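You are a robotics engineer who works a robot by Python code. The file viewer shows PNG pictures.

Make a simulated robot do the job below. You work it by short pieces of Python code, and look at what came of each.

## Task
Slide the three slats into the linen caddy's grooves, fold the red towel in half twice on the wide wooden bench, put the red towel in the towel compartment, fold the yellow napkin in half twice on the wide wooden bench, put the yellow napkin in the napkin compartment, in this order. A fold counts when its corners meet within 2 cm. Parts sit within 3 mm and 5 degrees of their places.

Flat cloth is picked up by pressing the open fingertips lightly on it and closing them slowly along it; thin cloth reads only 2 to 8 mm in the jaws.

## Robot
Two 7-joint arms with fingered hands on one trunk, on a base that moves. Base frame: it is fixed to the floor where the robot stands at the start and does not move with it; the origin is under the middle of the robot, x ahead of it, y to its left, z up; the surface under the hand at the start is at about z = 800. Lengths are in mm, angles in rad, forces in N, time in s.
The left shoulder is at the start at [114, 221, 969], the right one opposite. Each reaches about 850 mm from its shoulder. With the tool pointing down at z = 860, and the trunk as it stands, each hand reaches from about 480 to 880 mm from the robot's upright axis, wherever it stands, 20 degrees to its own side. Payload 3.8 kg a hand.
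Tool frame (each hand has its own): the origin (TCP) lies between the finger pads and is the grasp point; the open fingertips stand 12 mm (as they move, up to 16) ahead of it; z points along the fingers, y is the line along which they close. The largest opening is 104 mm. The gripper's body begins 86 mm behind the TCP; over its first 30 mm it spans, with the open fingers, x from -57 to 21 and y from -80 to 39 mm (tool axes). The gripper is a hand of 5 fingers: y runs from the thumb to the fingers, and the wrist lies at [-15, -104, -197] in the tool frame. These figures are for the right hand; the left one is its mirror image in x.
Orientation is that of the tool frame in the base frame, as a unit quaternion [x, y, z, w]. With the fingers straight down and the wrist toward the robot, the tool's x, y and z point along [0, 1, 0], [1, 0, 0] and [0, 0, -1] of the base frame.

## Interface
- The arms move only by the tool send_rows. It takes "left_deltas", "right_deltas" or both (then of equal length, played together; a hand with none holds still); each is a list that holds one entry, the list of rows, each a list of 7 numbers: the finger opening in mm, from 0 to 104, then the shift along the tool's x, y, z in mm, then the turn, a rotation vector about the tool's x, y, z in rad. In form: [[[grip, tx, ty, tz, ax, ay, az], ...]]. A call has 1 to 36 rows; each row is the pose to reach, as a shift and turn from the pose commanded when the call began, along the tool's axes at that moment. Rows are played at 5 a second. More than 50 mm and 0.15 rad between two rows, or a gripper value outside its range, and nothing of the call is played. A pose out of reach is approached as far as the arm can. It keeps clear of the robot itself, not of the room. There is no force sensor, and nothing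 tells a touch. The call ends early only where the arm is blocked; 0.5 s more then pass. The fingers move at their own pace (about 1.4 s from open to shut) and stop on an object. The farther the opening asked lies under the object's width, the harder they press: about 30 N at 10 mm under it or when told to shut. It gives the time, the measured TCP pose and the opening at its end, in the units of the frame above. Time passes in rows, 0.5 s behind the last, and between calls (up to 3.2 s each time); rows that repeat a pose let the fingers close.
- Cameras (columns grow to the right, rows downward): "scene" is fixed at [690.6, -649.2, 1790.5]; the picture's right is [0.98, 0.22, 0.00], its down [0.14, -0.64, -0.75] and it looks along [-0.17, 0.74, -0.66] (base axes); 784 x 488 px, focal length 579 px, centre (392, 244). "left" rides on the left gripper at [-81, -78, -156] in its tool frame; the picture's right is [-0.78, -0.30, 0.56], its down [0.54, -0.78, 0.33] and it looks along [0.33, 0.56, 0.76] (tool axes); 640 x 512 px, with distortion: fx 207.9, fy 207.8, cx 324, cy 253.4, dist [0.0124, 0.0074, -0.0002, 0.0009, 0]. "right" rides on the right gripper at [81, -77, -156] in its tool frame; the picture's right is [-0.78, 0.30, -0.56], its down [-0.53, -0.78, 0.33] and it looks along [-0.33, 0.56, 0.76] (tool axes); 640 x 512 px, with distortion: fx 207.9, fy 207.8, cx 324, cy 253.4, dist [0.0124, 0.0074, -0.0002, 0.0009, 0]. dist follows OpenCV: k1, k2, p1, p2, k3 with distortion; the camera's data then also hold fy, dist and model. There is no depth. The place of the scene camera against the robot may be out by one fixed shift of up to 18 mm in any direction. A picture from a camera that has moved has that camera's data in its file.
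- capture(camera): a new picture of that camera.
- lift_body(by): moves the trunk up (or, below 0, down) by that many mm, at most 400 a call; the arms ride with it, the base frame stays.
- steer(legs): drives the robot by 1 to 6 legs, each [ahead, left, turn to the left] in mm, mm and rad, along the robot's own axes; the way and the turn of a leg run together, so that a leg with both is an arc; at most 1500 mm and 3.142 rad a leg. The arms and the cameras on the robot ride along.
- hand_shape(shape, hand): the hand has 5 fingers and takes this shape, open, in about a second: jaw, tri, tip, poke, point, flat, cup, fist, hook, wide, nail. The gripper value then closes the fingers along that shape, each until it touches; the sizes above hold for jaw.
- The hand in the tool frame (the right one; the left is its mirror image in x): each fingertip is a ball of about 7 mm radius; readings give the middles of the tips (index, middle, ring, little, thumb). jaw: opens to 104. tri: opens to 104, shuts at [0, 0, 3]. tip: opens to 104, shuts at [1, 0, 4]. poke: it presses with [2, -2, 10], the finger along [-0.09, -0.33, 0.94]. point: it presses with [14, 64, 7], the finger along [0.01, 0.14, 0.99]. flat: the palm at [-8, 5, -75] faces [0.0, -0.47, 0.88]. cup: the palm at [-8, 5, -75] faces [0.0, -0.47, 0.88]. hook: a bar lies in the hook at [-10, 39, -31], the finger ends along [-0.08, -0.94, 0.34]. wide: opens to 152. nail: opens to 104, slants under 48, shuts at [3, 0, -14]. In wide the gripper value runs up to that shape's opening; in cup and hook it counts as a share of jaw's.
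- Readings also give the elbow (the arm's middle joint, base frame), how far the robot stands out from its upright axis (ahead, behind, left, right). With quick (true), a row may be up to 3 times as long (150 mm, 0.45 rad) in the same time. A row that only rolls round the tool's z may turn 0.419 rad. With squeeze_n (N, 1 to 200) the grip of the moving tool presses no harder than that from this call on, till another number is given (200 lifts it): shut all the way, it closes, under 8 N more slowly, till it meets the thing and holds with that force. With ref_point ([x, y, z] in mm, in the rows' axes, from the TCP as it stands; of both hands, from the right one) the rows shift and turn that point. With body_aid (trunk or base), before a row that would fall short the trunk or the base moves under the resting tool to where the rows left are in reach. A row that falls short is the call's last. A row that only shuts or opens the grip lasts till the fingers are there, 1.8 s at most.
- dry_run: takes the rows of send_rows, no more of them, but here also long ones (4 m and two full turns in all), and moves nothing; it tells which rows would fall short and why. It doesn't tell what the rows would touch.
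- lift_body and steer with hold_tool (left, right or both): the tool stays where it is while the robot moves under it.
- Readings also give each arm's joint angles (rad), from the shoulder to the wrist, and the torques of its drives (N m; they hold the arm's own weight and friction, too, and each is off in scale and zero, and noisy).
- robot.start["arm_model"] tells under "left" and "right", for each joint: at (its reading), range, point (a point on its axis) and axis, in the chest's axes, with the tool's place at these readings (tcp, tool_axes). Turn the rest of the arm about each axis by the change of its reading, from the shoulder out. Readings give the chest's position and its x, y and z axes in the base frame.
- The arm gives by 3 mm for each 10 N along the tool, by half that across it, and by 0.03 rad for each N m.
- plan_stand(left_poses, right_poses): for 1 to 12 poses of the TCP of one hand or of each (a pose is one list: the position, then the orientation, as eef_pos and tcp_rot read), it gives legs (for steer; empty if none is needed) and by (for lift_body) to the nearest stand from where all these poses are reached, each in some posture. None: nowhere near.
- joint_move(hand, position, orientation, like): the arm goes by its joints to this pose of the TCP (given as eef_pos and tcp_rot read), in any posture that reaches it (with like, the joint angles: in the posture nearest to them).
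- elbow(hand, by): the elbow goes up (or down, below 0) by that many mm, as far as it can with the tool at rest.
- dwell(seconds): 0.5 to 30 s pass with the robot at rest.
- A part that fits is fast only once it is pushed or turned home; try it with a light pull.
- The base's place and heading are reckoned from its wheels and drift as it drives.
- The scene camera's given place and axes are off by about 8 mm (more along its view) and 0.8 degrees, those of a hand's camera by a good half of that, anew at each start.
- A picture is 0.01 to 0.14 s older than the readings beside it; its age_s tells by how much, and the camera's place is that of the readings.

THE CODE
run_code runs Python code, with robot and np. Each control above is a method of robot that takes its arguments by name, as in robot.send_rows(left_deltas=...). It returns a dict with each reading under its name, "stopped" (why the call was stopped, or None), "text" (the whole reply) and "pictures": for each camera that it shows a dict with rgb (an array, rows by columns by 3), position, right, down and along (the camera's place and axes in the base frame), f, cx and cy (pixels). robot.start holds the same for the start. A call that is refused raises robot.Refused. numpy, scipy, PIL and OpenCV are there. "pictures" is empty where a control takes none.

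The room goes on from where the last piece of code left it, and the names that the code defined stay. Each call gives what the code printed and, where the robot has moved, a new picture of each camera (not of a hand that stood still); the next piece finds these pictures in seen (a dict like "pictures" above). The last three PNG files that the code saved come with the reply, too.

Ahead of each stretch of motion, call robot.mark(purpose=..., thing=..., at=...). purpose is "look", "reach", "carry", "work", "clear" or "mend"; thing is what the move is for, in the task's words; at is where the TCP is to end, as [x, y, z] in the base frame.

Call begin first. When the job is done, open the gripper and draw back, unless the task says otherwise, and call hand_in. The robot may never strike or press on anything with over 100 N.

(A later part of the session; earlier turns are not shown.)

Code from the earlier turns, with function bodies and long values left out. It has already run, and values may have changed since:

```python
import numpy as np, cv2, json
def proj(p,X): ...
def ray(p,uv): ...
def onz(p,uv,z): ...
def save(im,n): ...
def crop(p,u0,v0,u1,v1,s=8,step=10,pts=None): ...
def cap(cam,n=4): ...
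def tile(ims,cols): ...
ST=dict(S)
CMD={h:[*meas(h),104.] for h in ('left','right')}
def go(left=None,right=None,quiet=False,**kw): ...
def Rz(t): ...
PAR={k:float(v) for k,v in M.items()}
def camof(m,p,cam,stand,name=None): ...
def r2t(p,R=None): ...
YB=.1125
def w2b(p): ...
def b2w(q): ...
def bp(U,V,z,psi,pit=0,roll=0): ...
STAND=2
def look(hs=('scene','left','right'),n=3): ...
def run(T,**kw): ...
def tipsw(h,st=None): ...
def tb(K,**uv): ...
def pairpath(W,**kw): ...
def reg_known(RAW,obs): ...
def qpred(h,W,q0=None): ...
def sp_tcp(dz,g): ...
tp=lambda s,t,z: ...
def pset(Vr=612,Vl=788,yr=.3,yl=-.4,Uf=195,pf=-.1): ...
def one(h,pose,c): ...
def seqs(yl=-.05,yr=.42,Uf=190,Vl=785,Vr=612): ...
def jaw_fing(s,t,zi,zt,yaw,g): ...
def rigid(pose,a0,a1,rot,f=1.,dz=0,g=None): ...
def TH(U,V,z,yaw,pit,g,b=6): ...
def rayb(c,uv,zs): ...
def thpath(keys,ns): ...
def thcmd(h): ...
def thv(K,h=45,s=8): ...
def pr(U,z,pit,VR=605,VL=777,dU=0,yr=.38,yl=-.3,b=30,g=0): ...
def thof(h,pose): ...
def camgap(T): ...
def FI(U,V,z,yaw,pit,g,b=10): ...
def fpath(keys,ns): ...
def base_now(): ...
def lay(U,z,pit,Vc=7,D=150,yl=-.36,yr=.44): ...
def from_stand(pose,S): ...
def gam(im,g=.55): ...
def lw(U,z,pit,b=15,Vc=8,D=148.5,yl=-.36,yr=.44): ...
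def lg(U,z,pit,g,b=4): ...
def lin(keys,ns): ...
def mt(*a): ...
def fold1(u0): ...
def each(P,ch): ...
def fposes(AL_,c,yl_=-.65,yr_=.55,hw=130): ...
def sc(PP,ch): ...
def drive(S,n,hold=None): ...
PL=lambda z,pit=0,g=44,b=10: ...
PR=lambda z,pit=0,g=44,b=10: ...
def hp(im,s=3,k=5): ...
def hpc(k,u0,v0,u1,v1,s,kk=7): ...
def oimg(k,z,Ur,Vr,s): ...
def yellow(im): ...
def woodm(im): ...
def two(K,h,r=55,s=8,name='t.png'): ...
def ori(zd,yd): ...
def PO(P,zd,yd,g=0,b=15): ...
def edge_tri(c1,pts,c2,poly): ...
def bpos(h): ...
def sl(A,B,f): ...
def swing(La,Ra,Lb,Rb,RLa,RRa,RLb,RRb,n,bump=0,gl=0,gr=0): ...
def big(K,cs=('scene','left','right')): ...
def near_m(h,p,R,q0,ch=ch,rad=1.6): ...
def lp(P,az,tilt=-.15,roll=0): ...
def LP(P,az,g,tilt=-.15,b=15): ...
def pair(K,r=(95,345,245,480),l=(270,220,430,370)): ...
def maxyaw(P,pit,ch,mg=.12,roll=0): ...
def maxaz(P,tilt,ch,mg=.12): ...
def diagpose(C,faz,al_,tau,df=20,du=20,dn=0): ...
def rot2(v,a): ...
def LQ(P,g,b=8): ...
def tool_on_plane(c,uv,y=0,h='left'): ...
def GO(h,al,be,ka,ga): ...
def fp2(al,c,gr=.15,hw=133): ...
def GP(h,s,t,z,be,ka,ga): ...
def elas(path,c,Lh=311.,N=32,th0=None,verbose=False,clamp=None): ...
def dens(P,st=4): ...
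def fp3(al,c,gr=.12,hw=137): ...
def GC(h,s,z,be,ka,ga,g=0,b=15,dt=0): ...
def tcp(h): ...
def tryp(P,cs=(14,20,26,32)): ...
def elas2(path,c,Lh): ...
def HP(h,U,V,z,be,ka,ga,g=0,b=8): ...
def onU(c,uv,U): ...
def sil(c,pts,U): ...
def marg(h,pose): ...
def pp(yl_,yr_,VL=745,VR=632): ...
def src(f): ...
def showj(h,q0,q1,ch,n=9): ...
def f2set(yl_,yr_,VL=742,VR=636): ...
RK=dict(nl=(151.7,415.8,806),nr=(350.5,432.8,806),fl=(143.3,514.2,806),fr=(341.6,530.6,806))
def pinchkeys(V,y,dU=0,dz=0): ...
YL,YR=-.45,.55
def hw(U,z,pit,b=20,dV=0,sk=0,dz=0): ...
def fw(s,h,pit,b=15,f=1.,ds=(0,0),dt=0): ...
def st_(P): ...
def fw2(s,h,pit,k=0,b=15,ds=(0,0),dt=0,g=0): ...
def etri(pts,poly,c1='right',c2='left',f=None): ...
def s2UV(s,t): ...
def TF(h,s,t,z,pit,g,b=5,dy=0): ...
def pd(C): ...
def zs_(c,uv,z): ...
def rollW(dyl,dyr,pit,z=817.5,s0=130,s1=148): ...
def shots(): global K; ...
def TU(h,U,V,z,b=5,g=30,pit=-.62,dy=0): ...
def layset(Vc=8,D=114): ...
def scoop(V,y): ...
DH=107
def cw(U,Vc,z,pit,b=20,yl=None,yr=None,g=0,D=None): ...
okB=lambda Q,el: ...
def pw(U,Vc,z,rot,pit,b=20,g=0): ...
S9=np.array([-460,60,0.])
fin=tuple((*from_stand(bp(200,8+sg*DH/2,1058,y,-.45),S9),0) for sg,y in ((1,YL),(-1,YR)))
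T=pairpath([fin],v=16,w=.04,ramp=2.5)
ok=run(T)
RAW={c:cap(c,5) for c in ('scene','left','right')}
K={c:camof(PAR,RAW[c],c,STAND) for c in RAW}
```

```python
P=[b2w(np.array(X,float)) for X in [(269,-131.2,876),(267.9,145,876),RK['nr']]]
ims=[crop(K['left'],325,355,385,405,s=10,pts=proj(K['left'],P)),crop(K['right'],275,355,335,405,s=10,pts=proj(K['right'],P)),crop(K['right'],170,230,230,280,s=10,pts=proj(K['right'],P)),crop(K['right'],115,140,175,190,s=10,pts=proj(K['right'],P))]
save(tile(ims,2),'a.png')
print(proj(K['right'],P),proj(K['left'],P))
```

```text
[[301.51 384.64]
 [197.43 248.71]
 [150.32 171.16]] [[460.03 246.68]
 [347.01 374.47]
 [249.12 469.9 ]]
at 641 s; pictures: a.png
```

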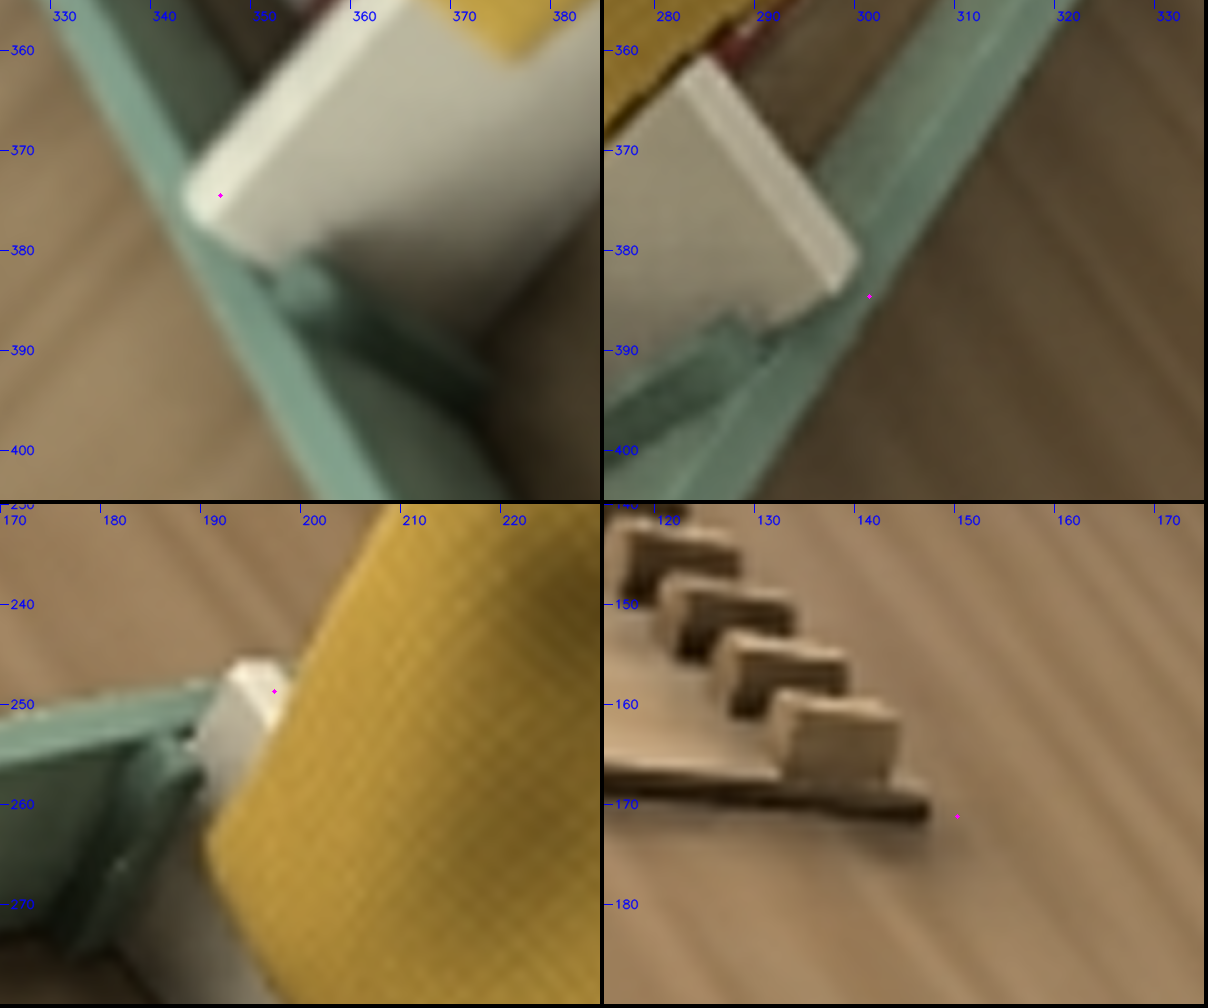

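```python
reg_known(RAW,[(P[0],'right',(299.5,382.2)),(P[1],'right',(194.4,246.0)),(P[1],'left',(344.7,376.3)),(P[2],'right',(147.5,169.5))])
K={c:camof(PAR,RAW[c],c,STAND) for c in RAW}
print(tcp('left'),tcp('right'),base_now())
print('crest L',tb(K,left=(376.3,361.5),right=(190.3,265.5)))
print('crest R',tb(K,left=(472.5,264),right=(266,377.5)))
save(tile([crop(K['left'],300,160,490,380,s=4,step=20),crop(K['right'],175,165,365,385,s=4,step=20)],2),'a.png')
save(crop(K['scene'],340,230,450,380,s=7),'b.png')
for h in ('left','right'): print(h,[w2b(t).round(1) for t in tipsw(h)])
```

```text
drift [-1.8  -6.22  0.  ] [-0.91 -7.81  0.  ] res [-0.  -0.4  0.7  0.7  0.5  1.2  0.4 -0.1]
[ 201.5   54.1 1056.5] [ 199.6  -51.6 1055.2] (np.float64(-454.6722762659471), np.float64(64.0725729132829), -0.007426855793398038)
crest L (array([208.7,  83.9, 925.2]), [[0.9, 0.8], [1.0, -0.6]])
crest R (array([198.5, -83.7, 926.5]), [[0.2, 0.1], [0.2, -0.2]])
left [array([ 205.7,   45.5, 1054.6]), array([ 212.1,   58.4, 1054.1]), array([ 213.8,   79.2, 1055.7]), array([ 216.8,   93.6, 1069.1]), array([ 195.1,   56.2, 1048.5])]
right [array([ 204.2,  -41.7, 1053.8]), array([ 210.5,  -59.3, 1052.7]), array([ 213.4,  -75.5, 1054.3]), array([ 218. ,  -90.6, 1066.4]), array([ 193.7,  -52.5, 1047. ])]
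at 641 s; pictures: a.png, b.png
```

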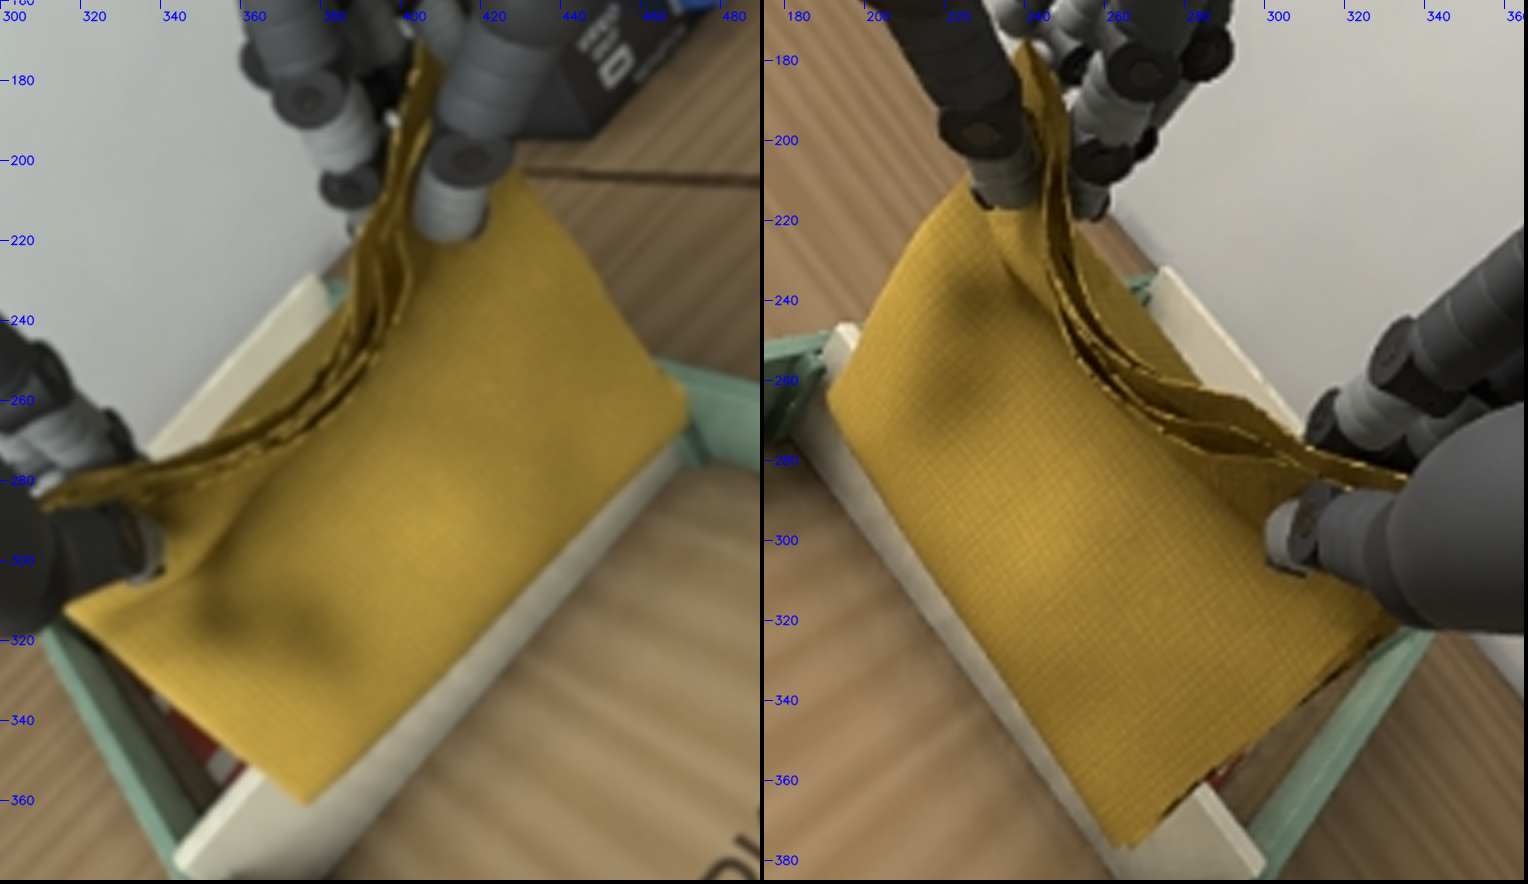

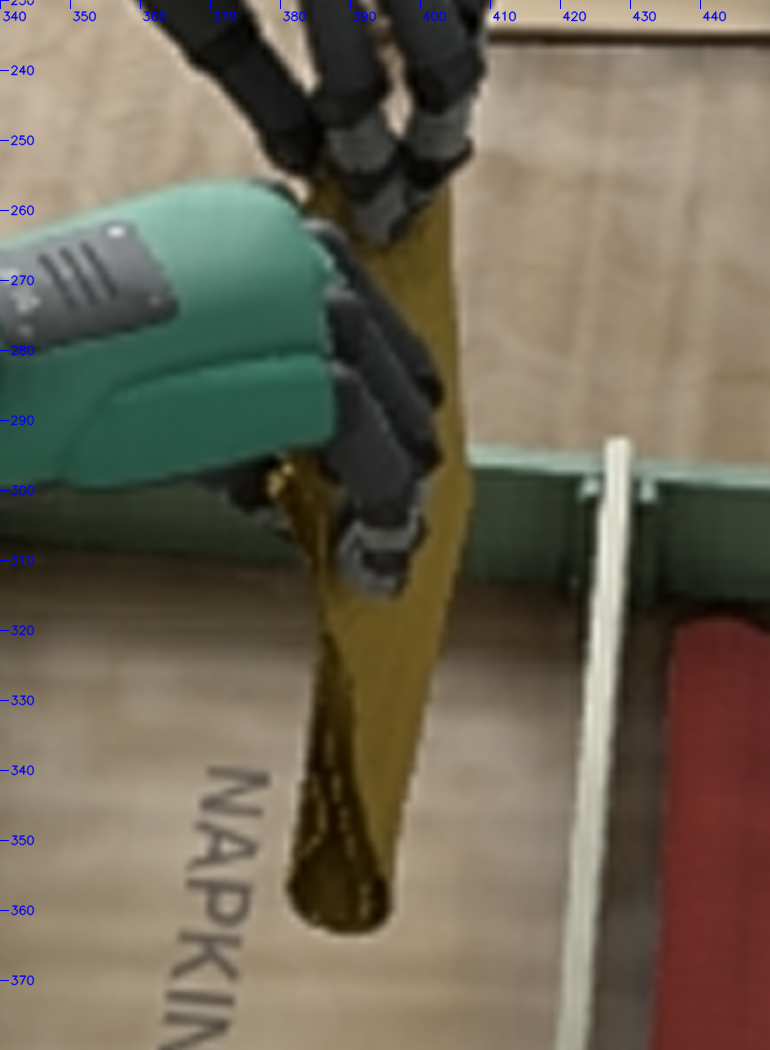

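```python
def onV(c,uv,V):
    o=w2b(K[c]['position']);v=Rz(-YB)@ray(K[c],uv)[0];return (o+v*(V-o[1])/v[1]).round(1)
for uv in [(388.5,363.3),(381,356.5),(396,357),(379.5,297),(386,322)]: print(uv,onV('scene',uv,-84))
for uv in [(407.5,299),(403.5,260)]: print(uv,onV('scene',uv,84))
print({k:v for k,v in ST.items() if 'joint' in k or 'elbow' in k})
print(CMD['left'][2],CMD['right'][2])
```

```text
(388.5, 363.3) [207.8 -84.  924.4]
(381, 356.5) [194.3 -84.  942.2]
(396, 357) [221.3 -84.  944.6]
(379.5, 297) [ 193.5  -84.  1096. ]
(386, 322) [ 203.8  -84.  1036.4]
(407.5, 299) [227.5  84.  918.3]
(403.5, 260) [ 217.7   84.  1025.1]
{'left_joint angles': [2.361, 0.457, -2.187, 1.634, 1.03, -0.469, 1.278], 'left_joint torques': [15.87, 1.1, 5.94, -4.13, -0.57, -0.25, -0.14], 'left_elbow': [127.2, 415.7, 1271.3], 'right_joint angles': [1.845, 0.88, -1.525, 1.672, 1.281, -0.642, 0.421], 'right_joint torques': [14.85, 1.31, 8.86, -0.74, -0.41, 0.71, 0.09], 'right_elbow': [180.4, -342.2, 1147.2], "left joints allow a turn about the tool's z of": [0.175, -2.269], "right joints allow a turn about the tool's z of": [2.793, -1.745]}
0.0 0.0
at 641 s; pictures: none, as the robot has not moved
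```

```python
Vc=6
W=[cw(231,Vc,1025,-.45),cw(234,Vc,985,-.45),cw(247,Vc,947,-.45,b=8),cw(225,Vc,941,-.44),cw(204,Vc,931,-.42),cw(168,Vc,902,-.36,yl=-.48,yr=.56),cw(143,Vc,874,-.28,yl=-.52,yr=.58),cw(128,Vc,850,-.2,yl=-.55,yr=.6),cw(128,Vc,930,-.2,yl=-.55,yr=.6)]
for i,h in enumerate(('left','right')):
    for w,(q,el) in zip(W,qpred(h,[w[i] for w in W],ST[h+'_joint angles'])): print(h,w2b(r2t(w[i][0])).round(),q,el)
T=pairpath(W,v=20,w=.06);print(camgap(T),len(T['left']))
print([round(camgap(dict(left=[w[0]],right=[w[1]]))) for w in W])
for h in ('left','right'): print([np.round(j['range'],2) for j in robot.start['arm_model'][h]['joints']] if 'joints' in robot.start['arm_model'][h] else robot.start['arm_model'][h].keys())
```

```text
left [ 231.   59. 1025.] [ 2.27  0.41 -2.21  1.51  0.98 -0.41  1.3 ] [-149.  374. 1249.]
left [234.  59. 985.] [ 2.16  0.42 -2.17  1.5   0.8  -0.42  1.39] [-137.  377. 1221.]
left [247.  60. 947.] [ 2.06  0.39 -2.17  1.42  0.67 -0.39  1.47] [-127.  368. 1197.]
left [225.  59. 941.] [ 2.06  0.44 -2.15  1.53  0.62 -0.45  1.51] [-131.  381. 1196.]
left [204.  60. 931.] [ 2.04  0.48 -2.12  1.61  0.59 -0.51  1.5 ] [-134.  393. 1189.]
left [168.  59. 902.] [ 2.05  0.5  -2.17  1.72  0.57 -0.53  1.55] [-137.  398. 1192.]
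left [143.  60. 874.] [ 2.03  0.5  -2.19  1.75  0.64 -0.53  1.46] [-136.  400. 1186.]
left [128.  59. 850.] [ 2.05  0.46 -2.25  1.74  0.74 -0.49  1.41] [-132.  388. 1191.]
left [128.  59. 930.] [ 2.26  0.47 -2.26  1.79  1.08 -0.49  1.2 ] [-153.  392. 1243.]
right [ 231.  -48. 1025.] [ 1.81  0.79 -1.57  1.53  1.32 -0.55  0.34] [-179. -349. 1139.]
right [234. -47. 985.] [ 1.75  0.79 -1.61  1.52  1.25 -0.48  0.38] [-178. -348. 1126.]
right [247. -47. 947.] [ 1.68  0.75 -1.62  1.44  1.23 -0.41  0.35] [-170. -338. 1109.]
right [225. -48. 941.] [ 1.61  0.8  -1.54  1.55  1.11 -0.46  0.43] [-182. -351. 1097.]
right [204. -47. 931.] [ 1.63  0.85 -1.59  1.64  1.03 -0.47  0.53] [-191. -361. 1100.]
right [168. -48. 902.] [ 1.55  0.91 -1.54  1.75  0.95 -0.54  0.57] [-205. -373. 1086.]
right [143. -48. 874.] [ 1.56  0.92 -1.61  1.8   0.97 -0.57  0.57] [-207. -376. 1087.]
right [128. -48. 850.] [ 1.56  0.9  -1.64  1.79  1.02 -0.6   0.53] [-204. -373. 1086.]
right [128. -48. 930.] [ 1.64  0.93 -1.51  1.84  1.19 -0.77  0.44] [-208. -378. 1105.]
86.8492383546691 20
[96, 96, 96, 95, 93, 93, 91, 87, 87]
dict_keys(['at', 'range', 'point', 'axis', 'slides', 'tcp', 'tool_axes'])
dict_keys(['at', 'range', 'point', 'axis', 'slides', 'tcp', 'tool_axes'])
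at 641 s; pictures: none, as the robot has not moved
```

```python
print(np.round(robot.start['arm_model']['left']['range'],2).tolist())
robot.mark(purpose='carry',thing='yellow napkin',at=[float(x) for x in W[5][1][0]])
T=pairpath(W[:6],v=16,w=.05)
print(len(T['left']),run(T))
K=look(n=4);big(K)
print(tcp('left'),tcp('right'),{k:v for k,v in ST.items() if 'joint angles' in k})
```

```text
[[-1.15, 2.97], [-0.4, 2.57], [-2.57, 2.57], [0.03, 2.51], [-2.86, 2.86], [-2.01, 2.01], [-3.0, 3.0]]
left pos [494.1 125.9 901.9] err [-0.5  2.5 -0.1] rot err [-0.005, -0.001, -0.003] grip 0.4 q [2.016, 0.529, -2.121, 1.726, 0.574, -0.553, 1.494] elbow [151.8, 438.6, 1180.0]
right pos [507.3  17.9 904.5] err [0.7 0.8 2.5] rot err [0.002, -0.004, 0.002] grip 0.0 q [1.58, 0.911, -1.576, 1.759, 0.951, -0.524, 0.592] elbow [174.6, -345.9, 1090.7]
chest [-108.9, 58.3, 1130.6] bow 0.168 base [-124.6, 58.5, 0.106] t 644.9
16 True
[167.8  62.  901.9] [168.8 -46.8 904.5] {'left_joint angles': [2.016, 0.529, -2.121, 1.726, 0.574, -0.553, 1.494], 'right_joint angles': [1.58, 0.911, -1.576, 1.759, 0.951, -0.524, 0.592]}
at 645 s; pictures: scene, right, left, s.png, l.png, r.png
```

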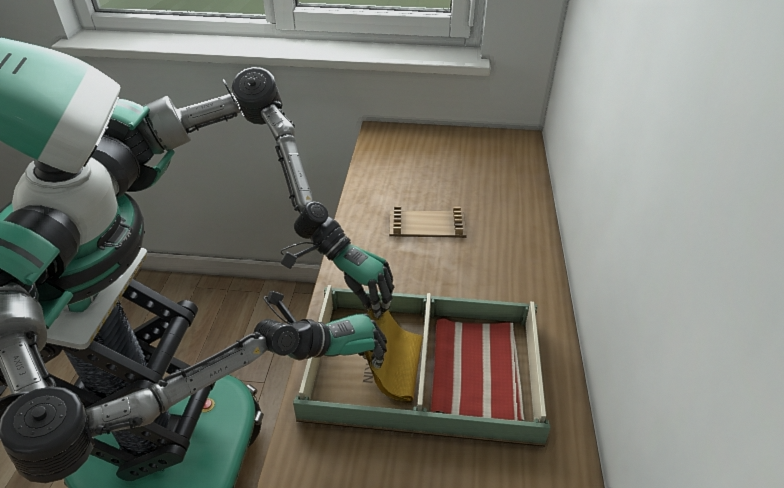

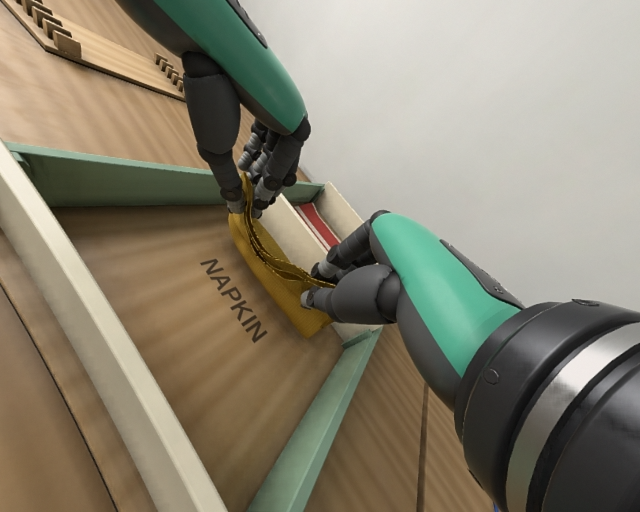

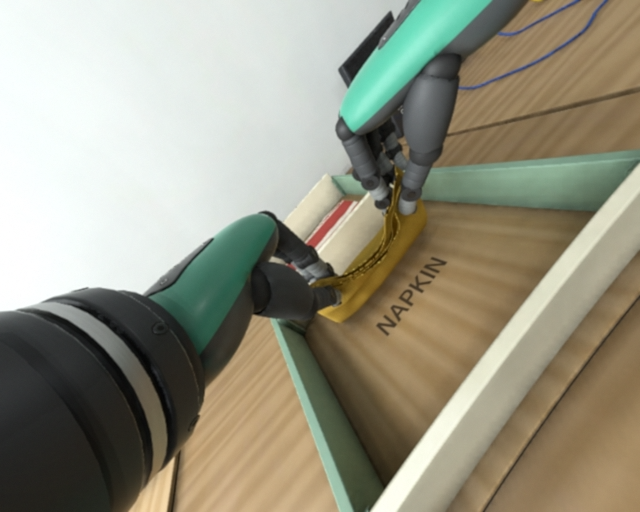

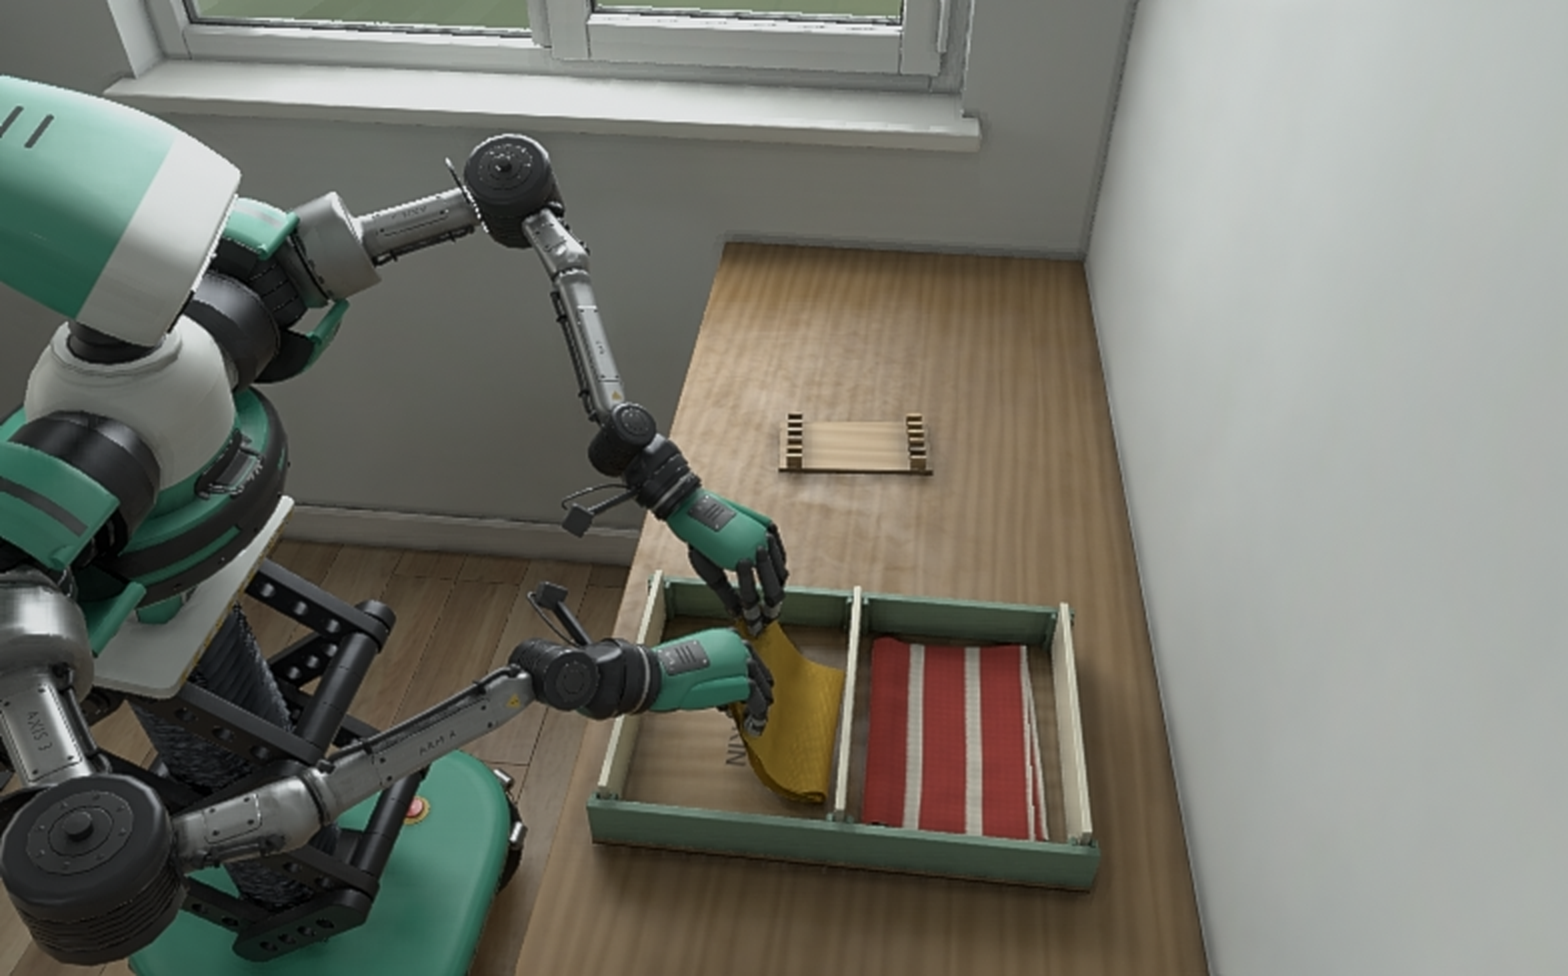

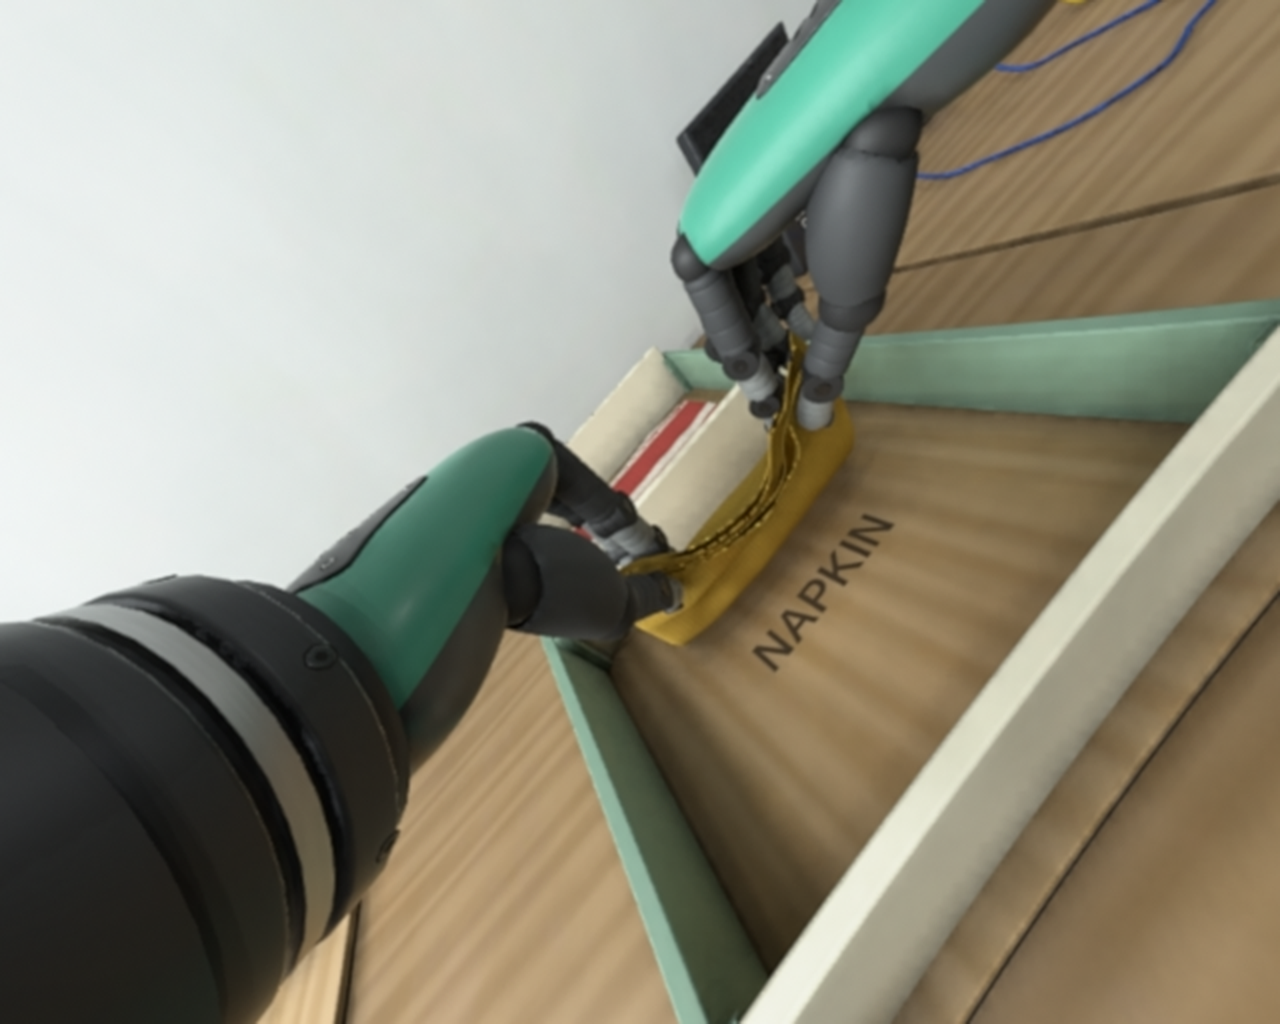

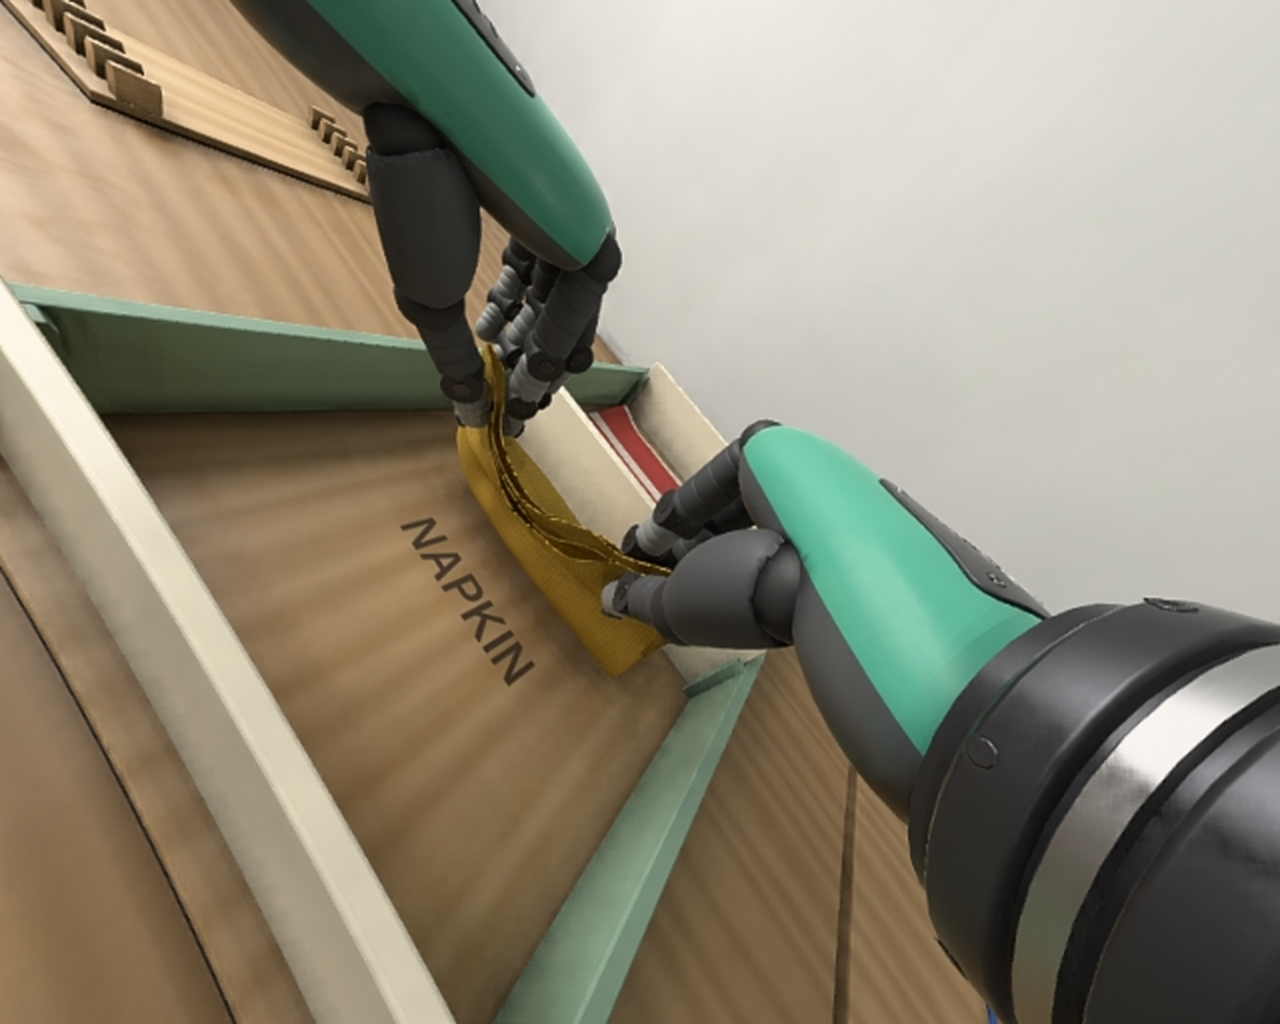

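```python
save(gam(crop(K['scene'],350,295,440,420,s=9)) if 'gam' in globals() else crop(K['scene'],350,295,440,420,s=9),'a.png')
for uv in [(412.5,400),(421.5,336)]: print(uv,w2b(onz(K['scene'],uv,815)).round(1))
# near slat top edges
for c,uvs in (('right',[(30,180),(120,334),(210,484)]),('left',[(600,205),(500,325),(400,475)])):
    print(c,[w2b(onz(K[c],uv,876)).round(1) for uv in uvs])
# thumb outline of left hand seen from right cam, right hand from left cam
print([onV('right',uv,tcp('left')[1]+d) for uv,d in [((228,210),3),((219,192),8),((198,155),18),((192,140),22),((185,100),30),((184,70),35)]])
print([onV('left',uv,tcp('right')[1]-d) for uv,d in [((416,210),3),((422,192),8),((442,155),18),((448,135),22),((456,100),30),((459,70),35)]])
for h in ('left','right'): print(h,[w2b(t).round(1) for t in tipsw(h)])
```

```text
(412.5, 400) [254.1 -83.  815. ]
(421.5, 336) [260.2  77.1 815. ]
right [array([ 55.8, 102.5, 876. ]), array([ 53.4,  -2.4, 876. ]), array([ 55. , -85.3, 876. ])]
left [array([ 58.3, -80.2, 876. ]), array([ 59.1,   9.7, 876. ]), array([ 55.3, 104.3, 876. ])]
[array([153.6,  65. , 886.7]), array([140.1,  70. , 904.2]), array([119.8,  80. , 928.9]), array([115.6,  84. , 936.5]), array([110.1,  92. , 956. ]), array([108.8,  97. , 969.1])]
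[array([155.5, -49.8, 889.9]), array([143.9, -54.8, 908.6]), array([122.7, -64.8, 934.8]), array([117.2, -68.8, 946.1]), array([112.4, -76.8, 961.8]), array([110.4, -81.8, 974.1])]
left [array([171.7,  53.4, 899.4]), array([178.3,  66.2, 898.8]), array([180.8,  86.9, 900.9]), array([185.2, 100.7, 914.5]), array([161. ,  64.6, 894.6])]
right [array([173.1, -36.9, 902.3]), array([179.7, -54.4, 901.7]), array([183.1, -70.4, 903.8]), array([188.9, -84.8, 916.2]), array([162.4, -48.2, 896.8])]
at 645 s; pictures: a.png
```

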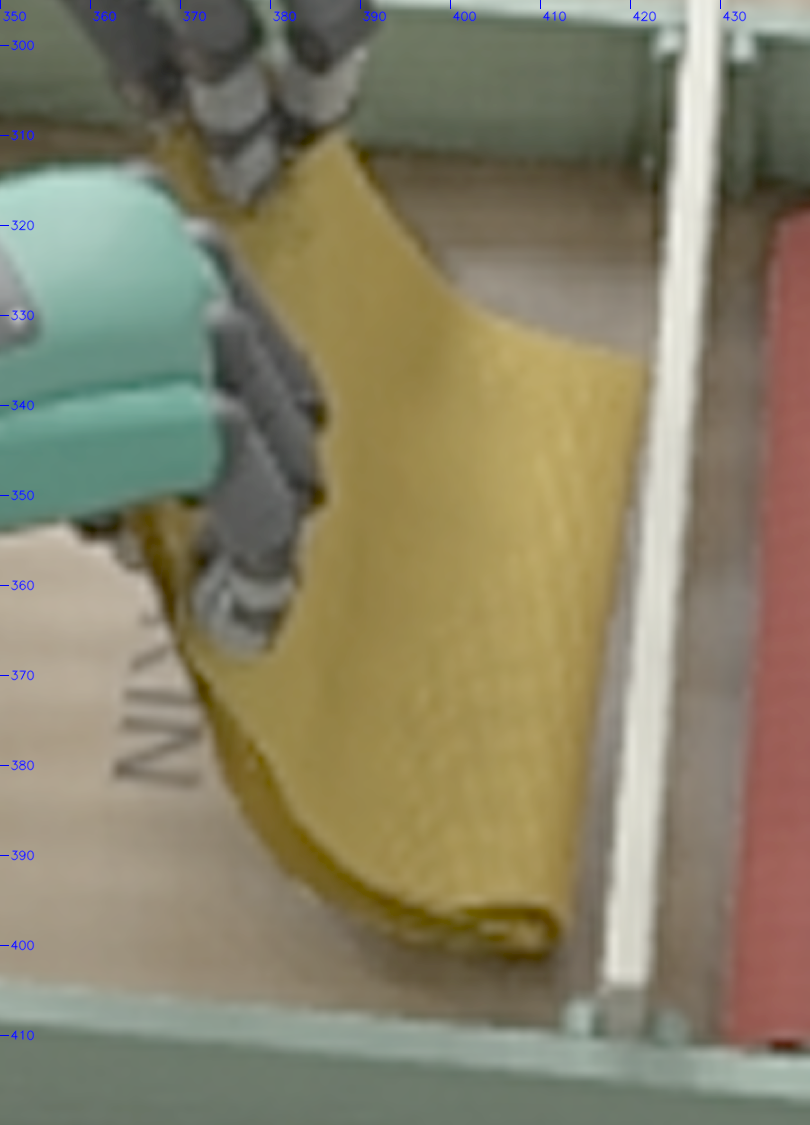

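```python
W=[cw(147,Vc,874,-.35,yl=-.48,yr=.56),cw(135,Vc,853,-.34,yl=-.48,yr=.56),cw(130,Vc,840,-.33,yl=-.48,yr=.56)]
for i,h in enumerate(('left','right')):
    print(h,qpred(h,[w[i] for w in W],ST[h+'_joint angles'])[-1])
T=pairpath(W,v=12,w=.05);print(camgap(T),len(T['left']))
robot.mark(purpose='carry',thing='yellow napkin',at=[float(x) for x in W[-1][1][0]])
print(run(T))
K=look(n=4);big(K,('left','right'))
save(gam(crop(K['scene'],300,285,440,420,s=7)),'a.png')
print(tcp('left'),tcp('right'))
```

```text
left (array([ 1.87,  0.55, -2.11,  1.8 ,  0.38, -0.64,  1.6 ]), array([-135.,  412., 1144.]))
right (array([ 1.56,  0.94, -1.73,  1.84,  0.66, -0.46,  0.87]), array([-213., -380., 1085.]))
89.05657187182393 9
left pos [456.7 121.6 840.2] err [-0.1  2.4  0.2] rot err [-0.003, -0.0, -0.002] grip 0.4 q [1.869, 0.555, -2.108, 1.798, 0.375, -0.639, 1.597] elbow [154.5, 439.6, 1143.4]
right pos [469.9  14.6 842.1] err [1.1 1.8 2.1] rot err [0.003, -0.004, 0.005] grip 0.0 q [1.428, 0.949, -1.578, 1.843, 0.702, -0.501, 0.757] elbow [160.5, -357.6, 1065.5]
chest [-109.6, 60.4, 1131.4] bow 0.167 base [-124.6, 58.5, 0.106] t 647.2
True
[130.2  61.9 840.2] [131.3 -45.9 842.1]
at 647 s; pictures: scene, right, left, l.png, r.png, a.png
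```

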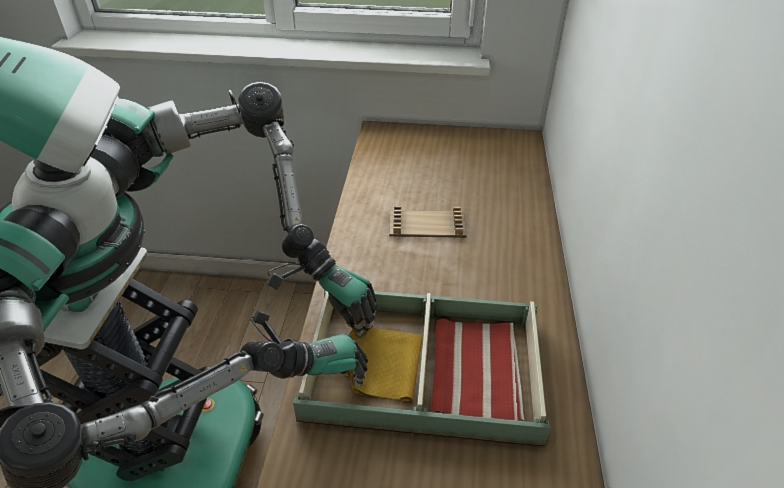

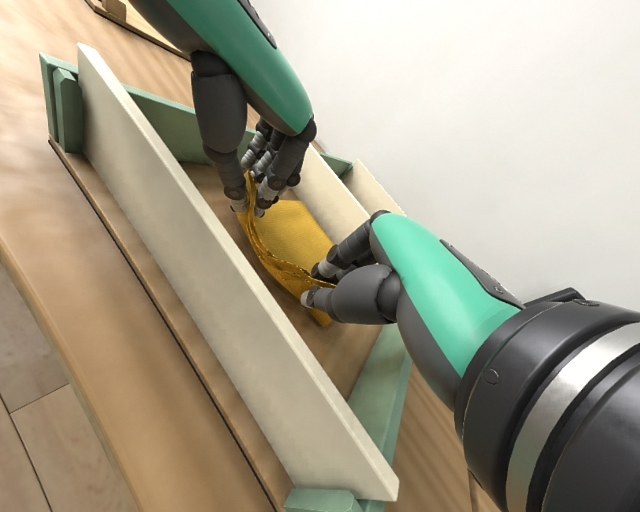

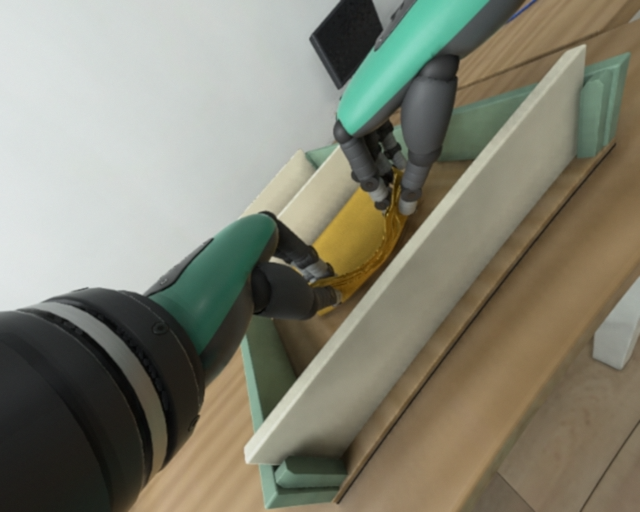

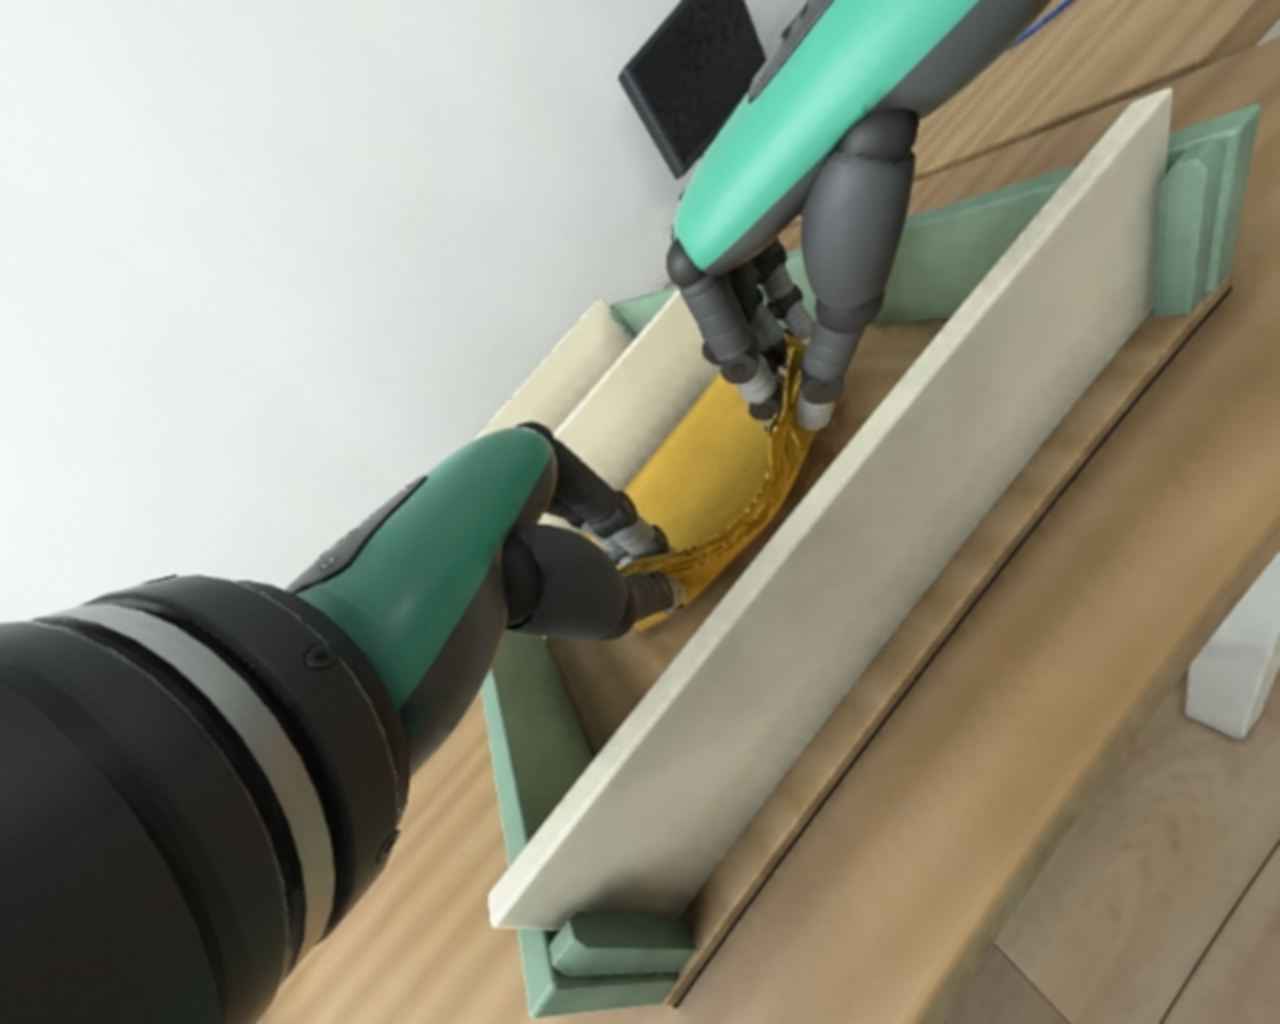

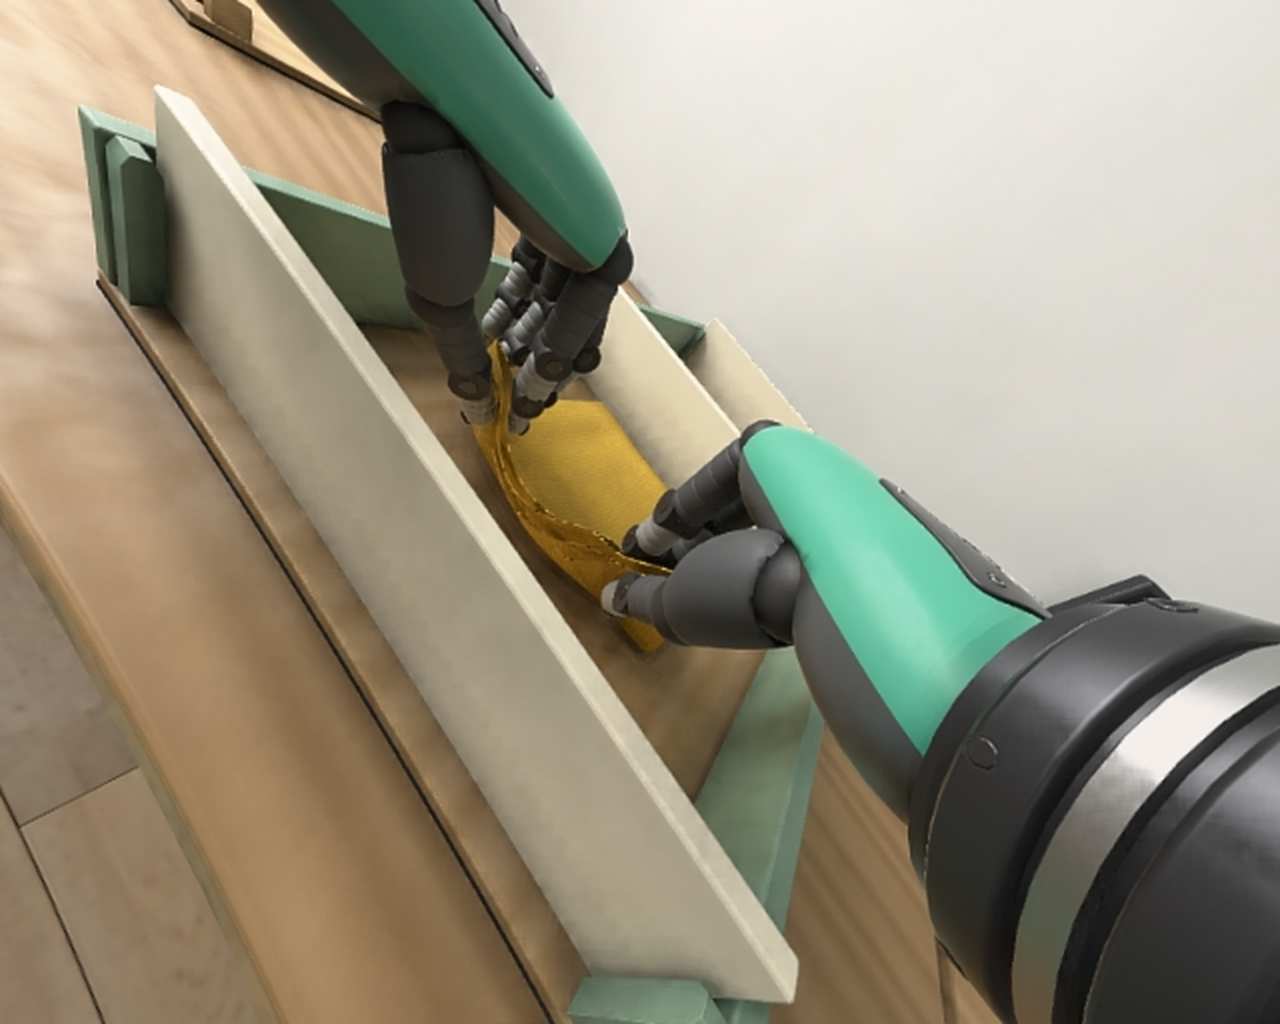

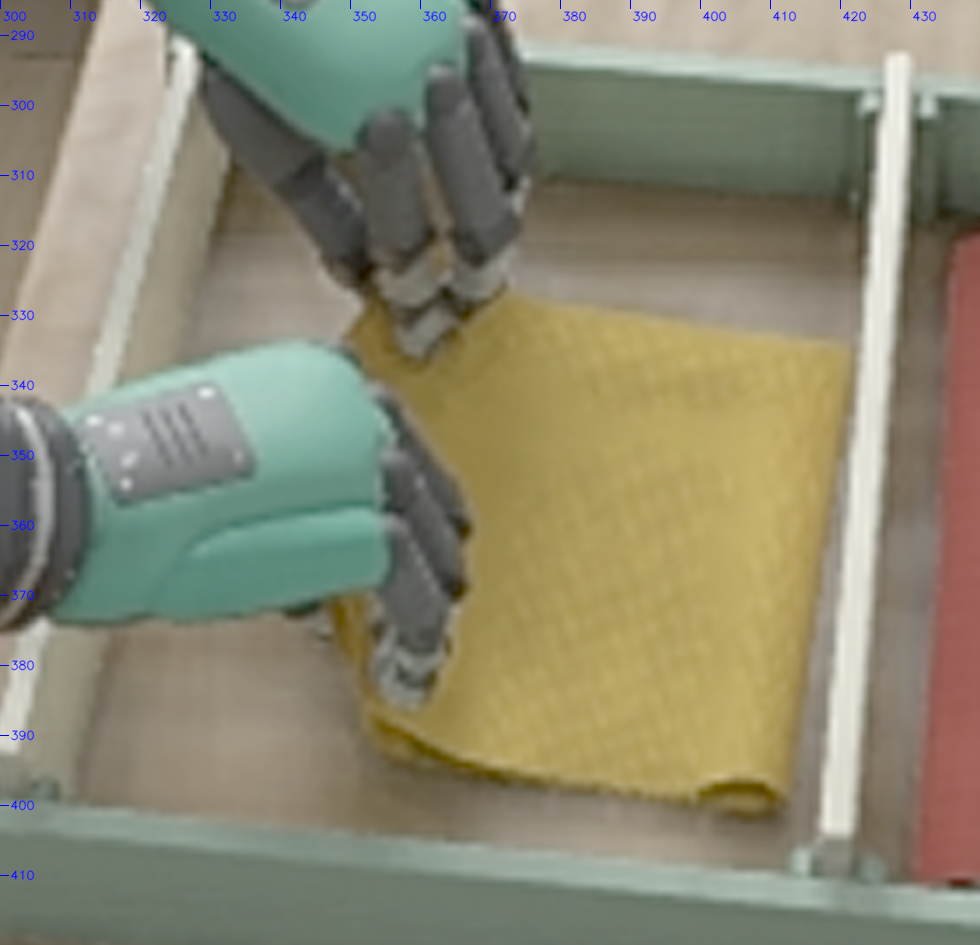

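```python
kw=dict(yl=-.48,yr=.56)
o=cw(130,Vc,840,-.33,g=24,**kw)
W=[cw(126,Vc,850,-.33,g=26,**kw),cw(116,Vc,866,-.33,g=30,**kw),cw(108,Vc,884,-.33,g=36,**kw),cw(106,Vc,915,-.3,g=45,**kw),cw(110,Vc,965,-.25,g=55,D=125,**kw)]
for i,h in enumerate(('left','right')):
    print(h,[q[0][5] for q in qpred(h,[w[i] for w in W],ST[h+'_joint angles'])])
robot.mark(purpose='clear',thing='yellow napkin',at=[float(x) for x in W[-1][1][0]])
r=go(left=[o[0][:3]],right=[o[1][:3]],quiet=True)
print(r['stopped'],[[w2b(t).round(1) for t in tipsw(h)][4] for h in ('left','right')])
T=pairpath(W,v=11,w=.05);print(camgap(T),len(T['left']))
print(run(T))
K=look(n=4);big(K,('left','right'))
save(gam(crop(K['scene'],300,285,440,420,s=7)),'a.png')
print(tcp('left'),tcp('right'))
```

```text
left [np.float64(-0.65), np.float64(-0.68), np.float64(-0.72), np.float64(-0.7), np.float64(-0.68)]
right [np.float64(-0.52), np.float64(-0.55), np.float64(-0.58), np.float64(-0.68), np.float64(-0.8)]
None [array([113.1,  69.9, 830.9]), array([116.3, -54.7, 833.2])]
86.58953230372364 14
left pos [434.7 129.  966.1] err [-1.2  3.1  1.1] rot err [-0.001, -0.002, -0.001] grip 54.0 q [2.278, 0.597, -2.145, 1.934, 0.983, -0.651, 1.285] elbow [120.4, 450.2, 1239.4]
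right pos [450.6   3.  966.7] err [0.7 1.4 1.7] rot err [0.003, -0.001, 0.002] grip 53.8 q [1.707, 1.025, -1.511, 1.969, 1.155, -0.787, 0.539] elbow [156.1, -372.9, 1118.6]
chest [-109.5, 59.3, 1129.7] bow 0.168 base [-124.7, 58.5, 0.106] t 651.7
True
[109.2  71.8 966.1] [110.8 -55.2 966.7]
at 652 s; pictures: scene, right, left, l.png, r.png, a.png
```

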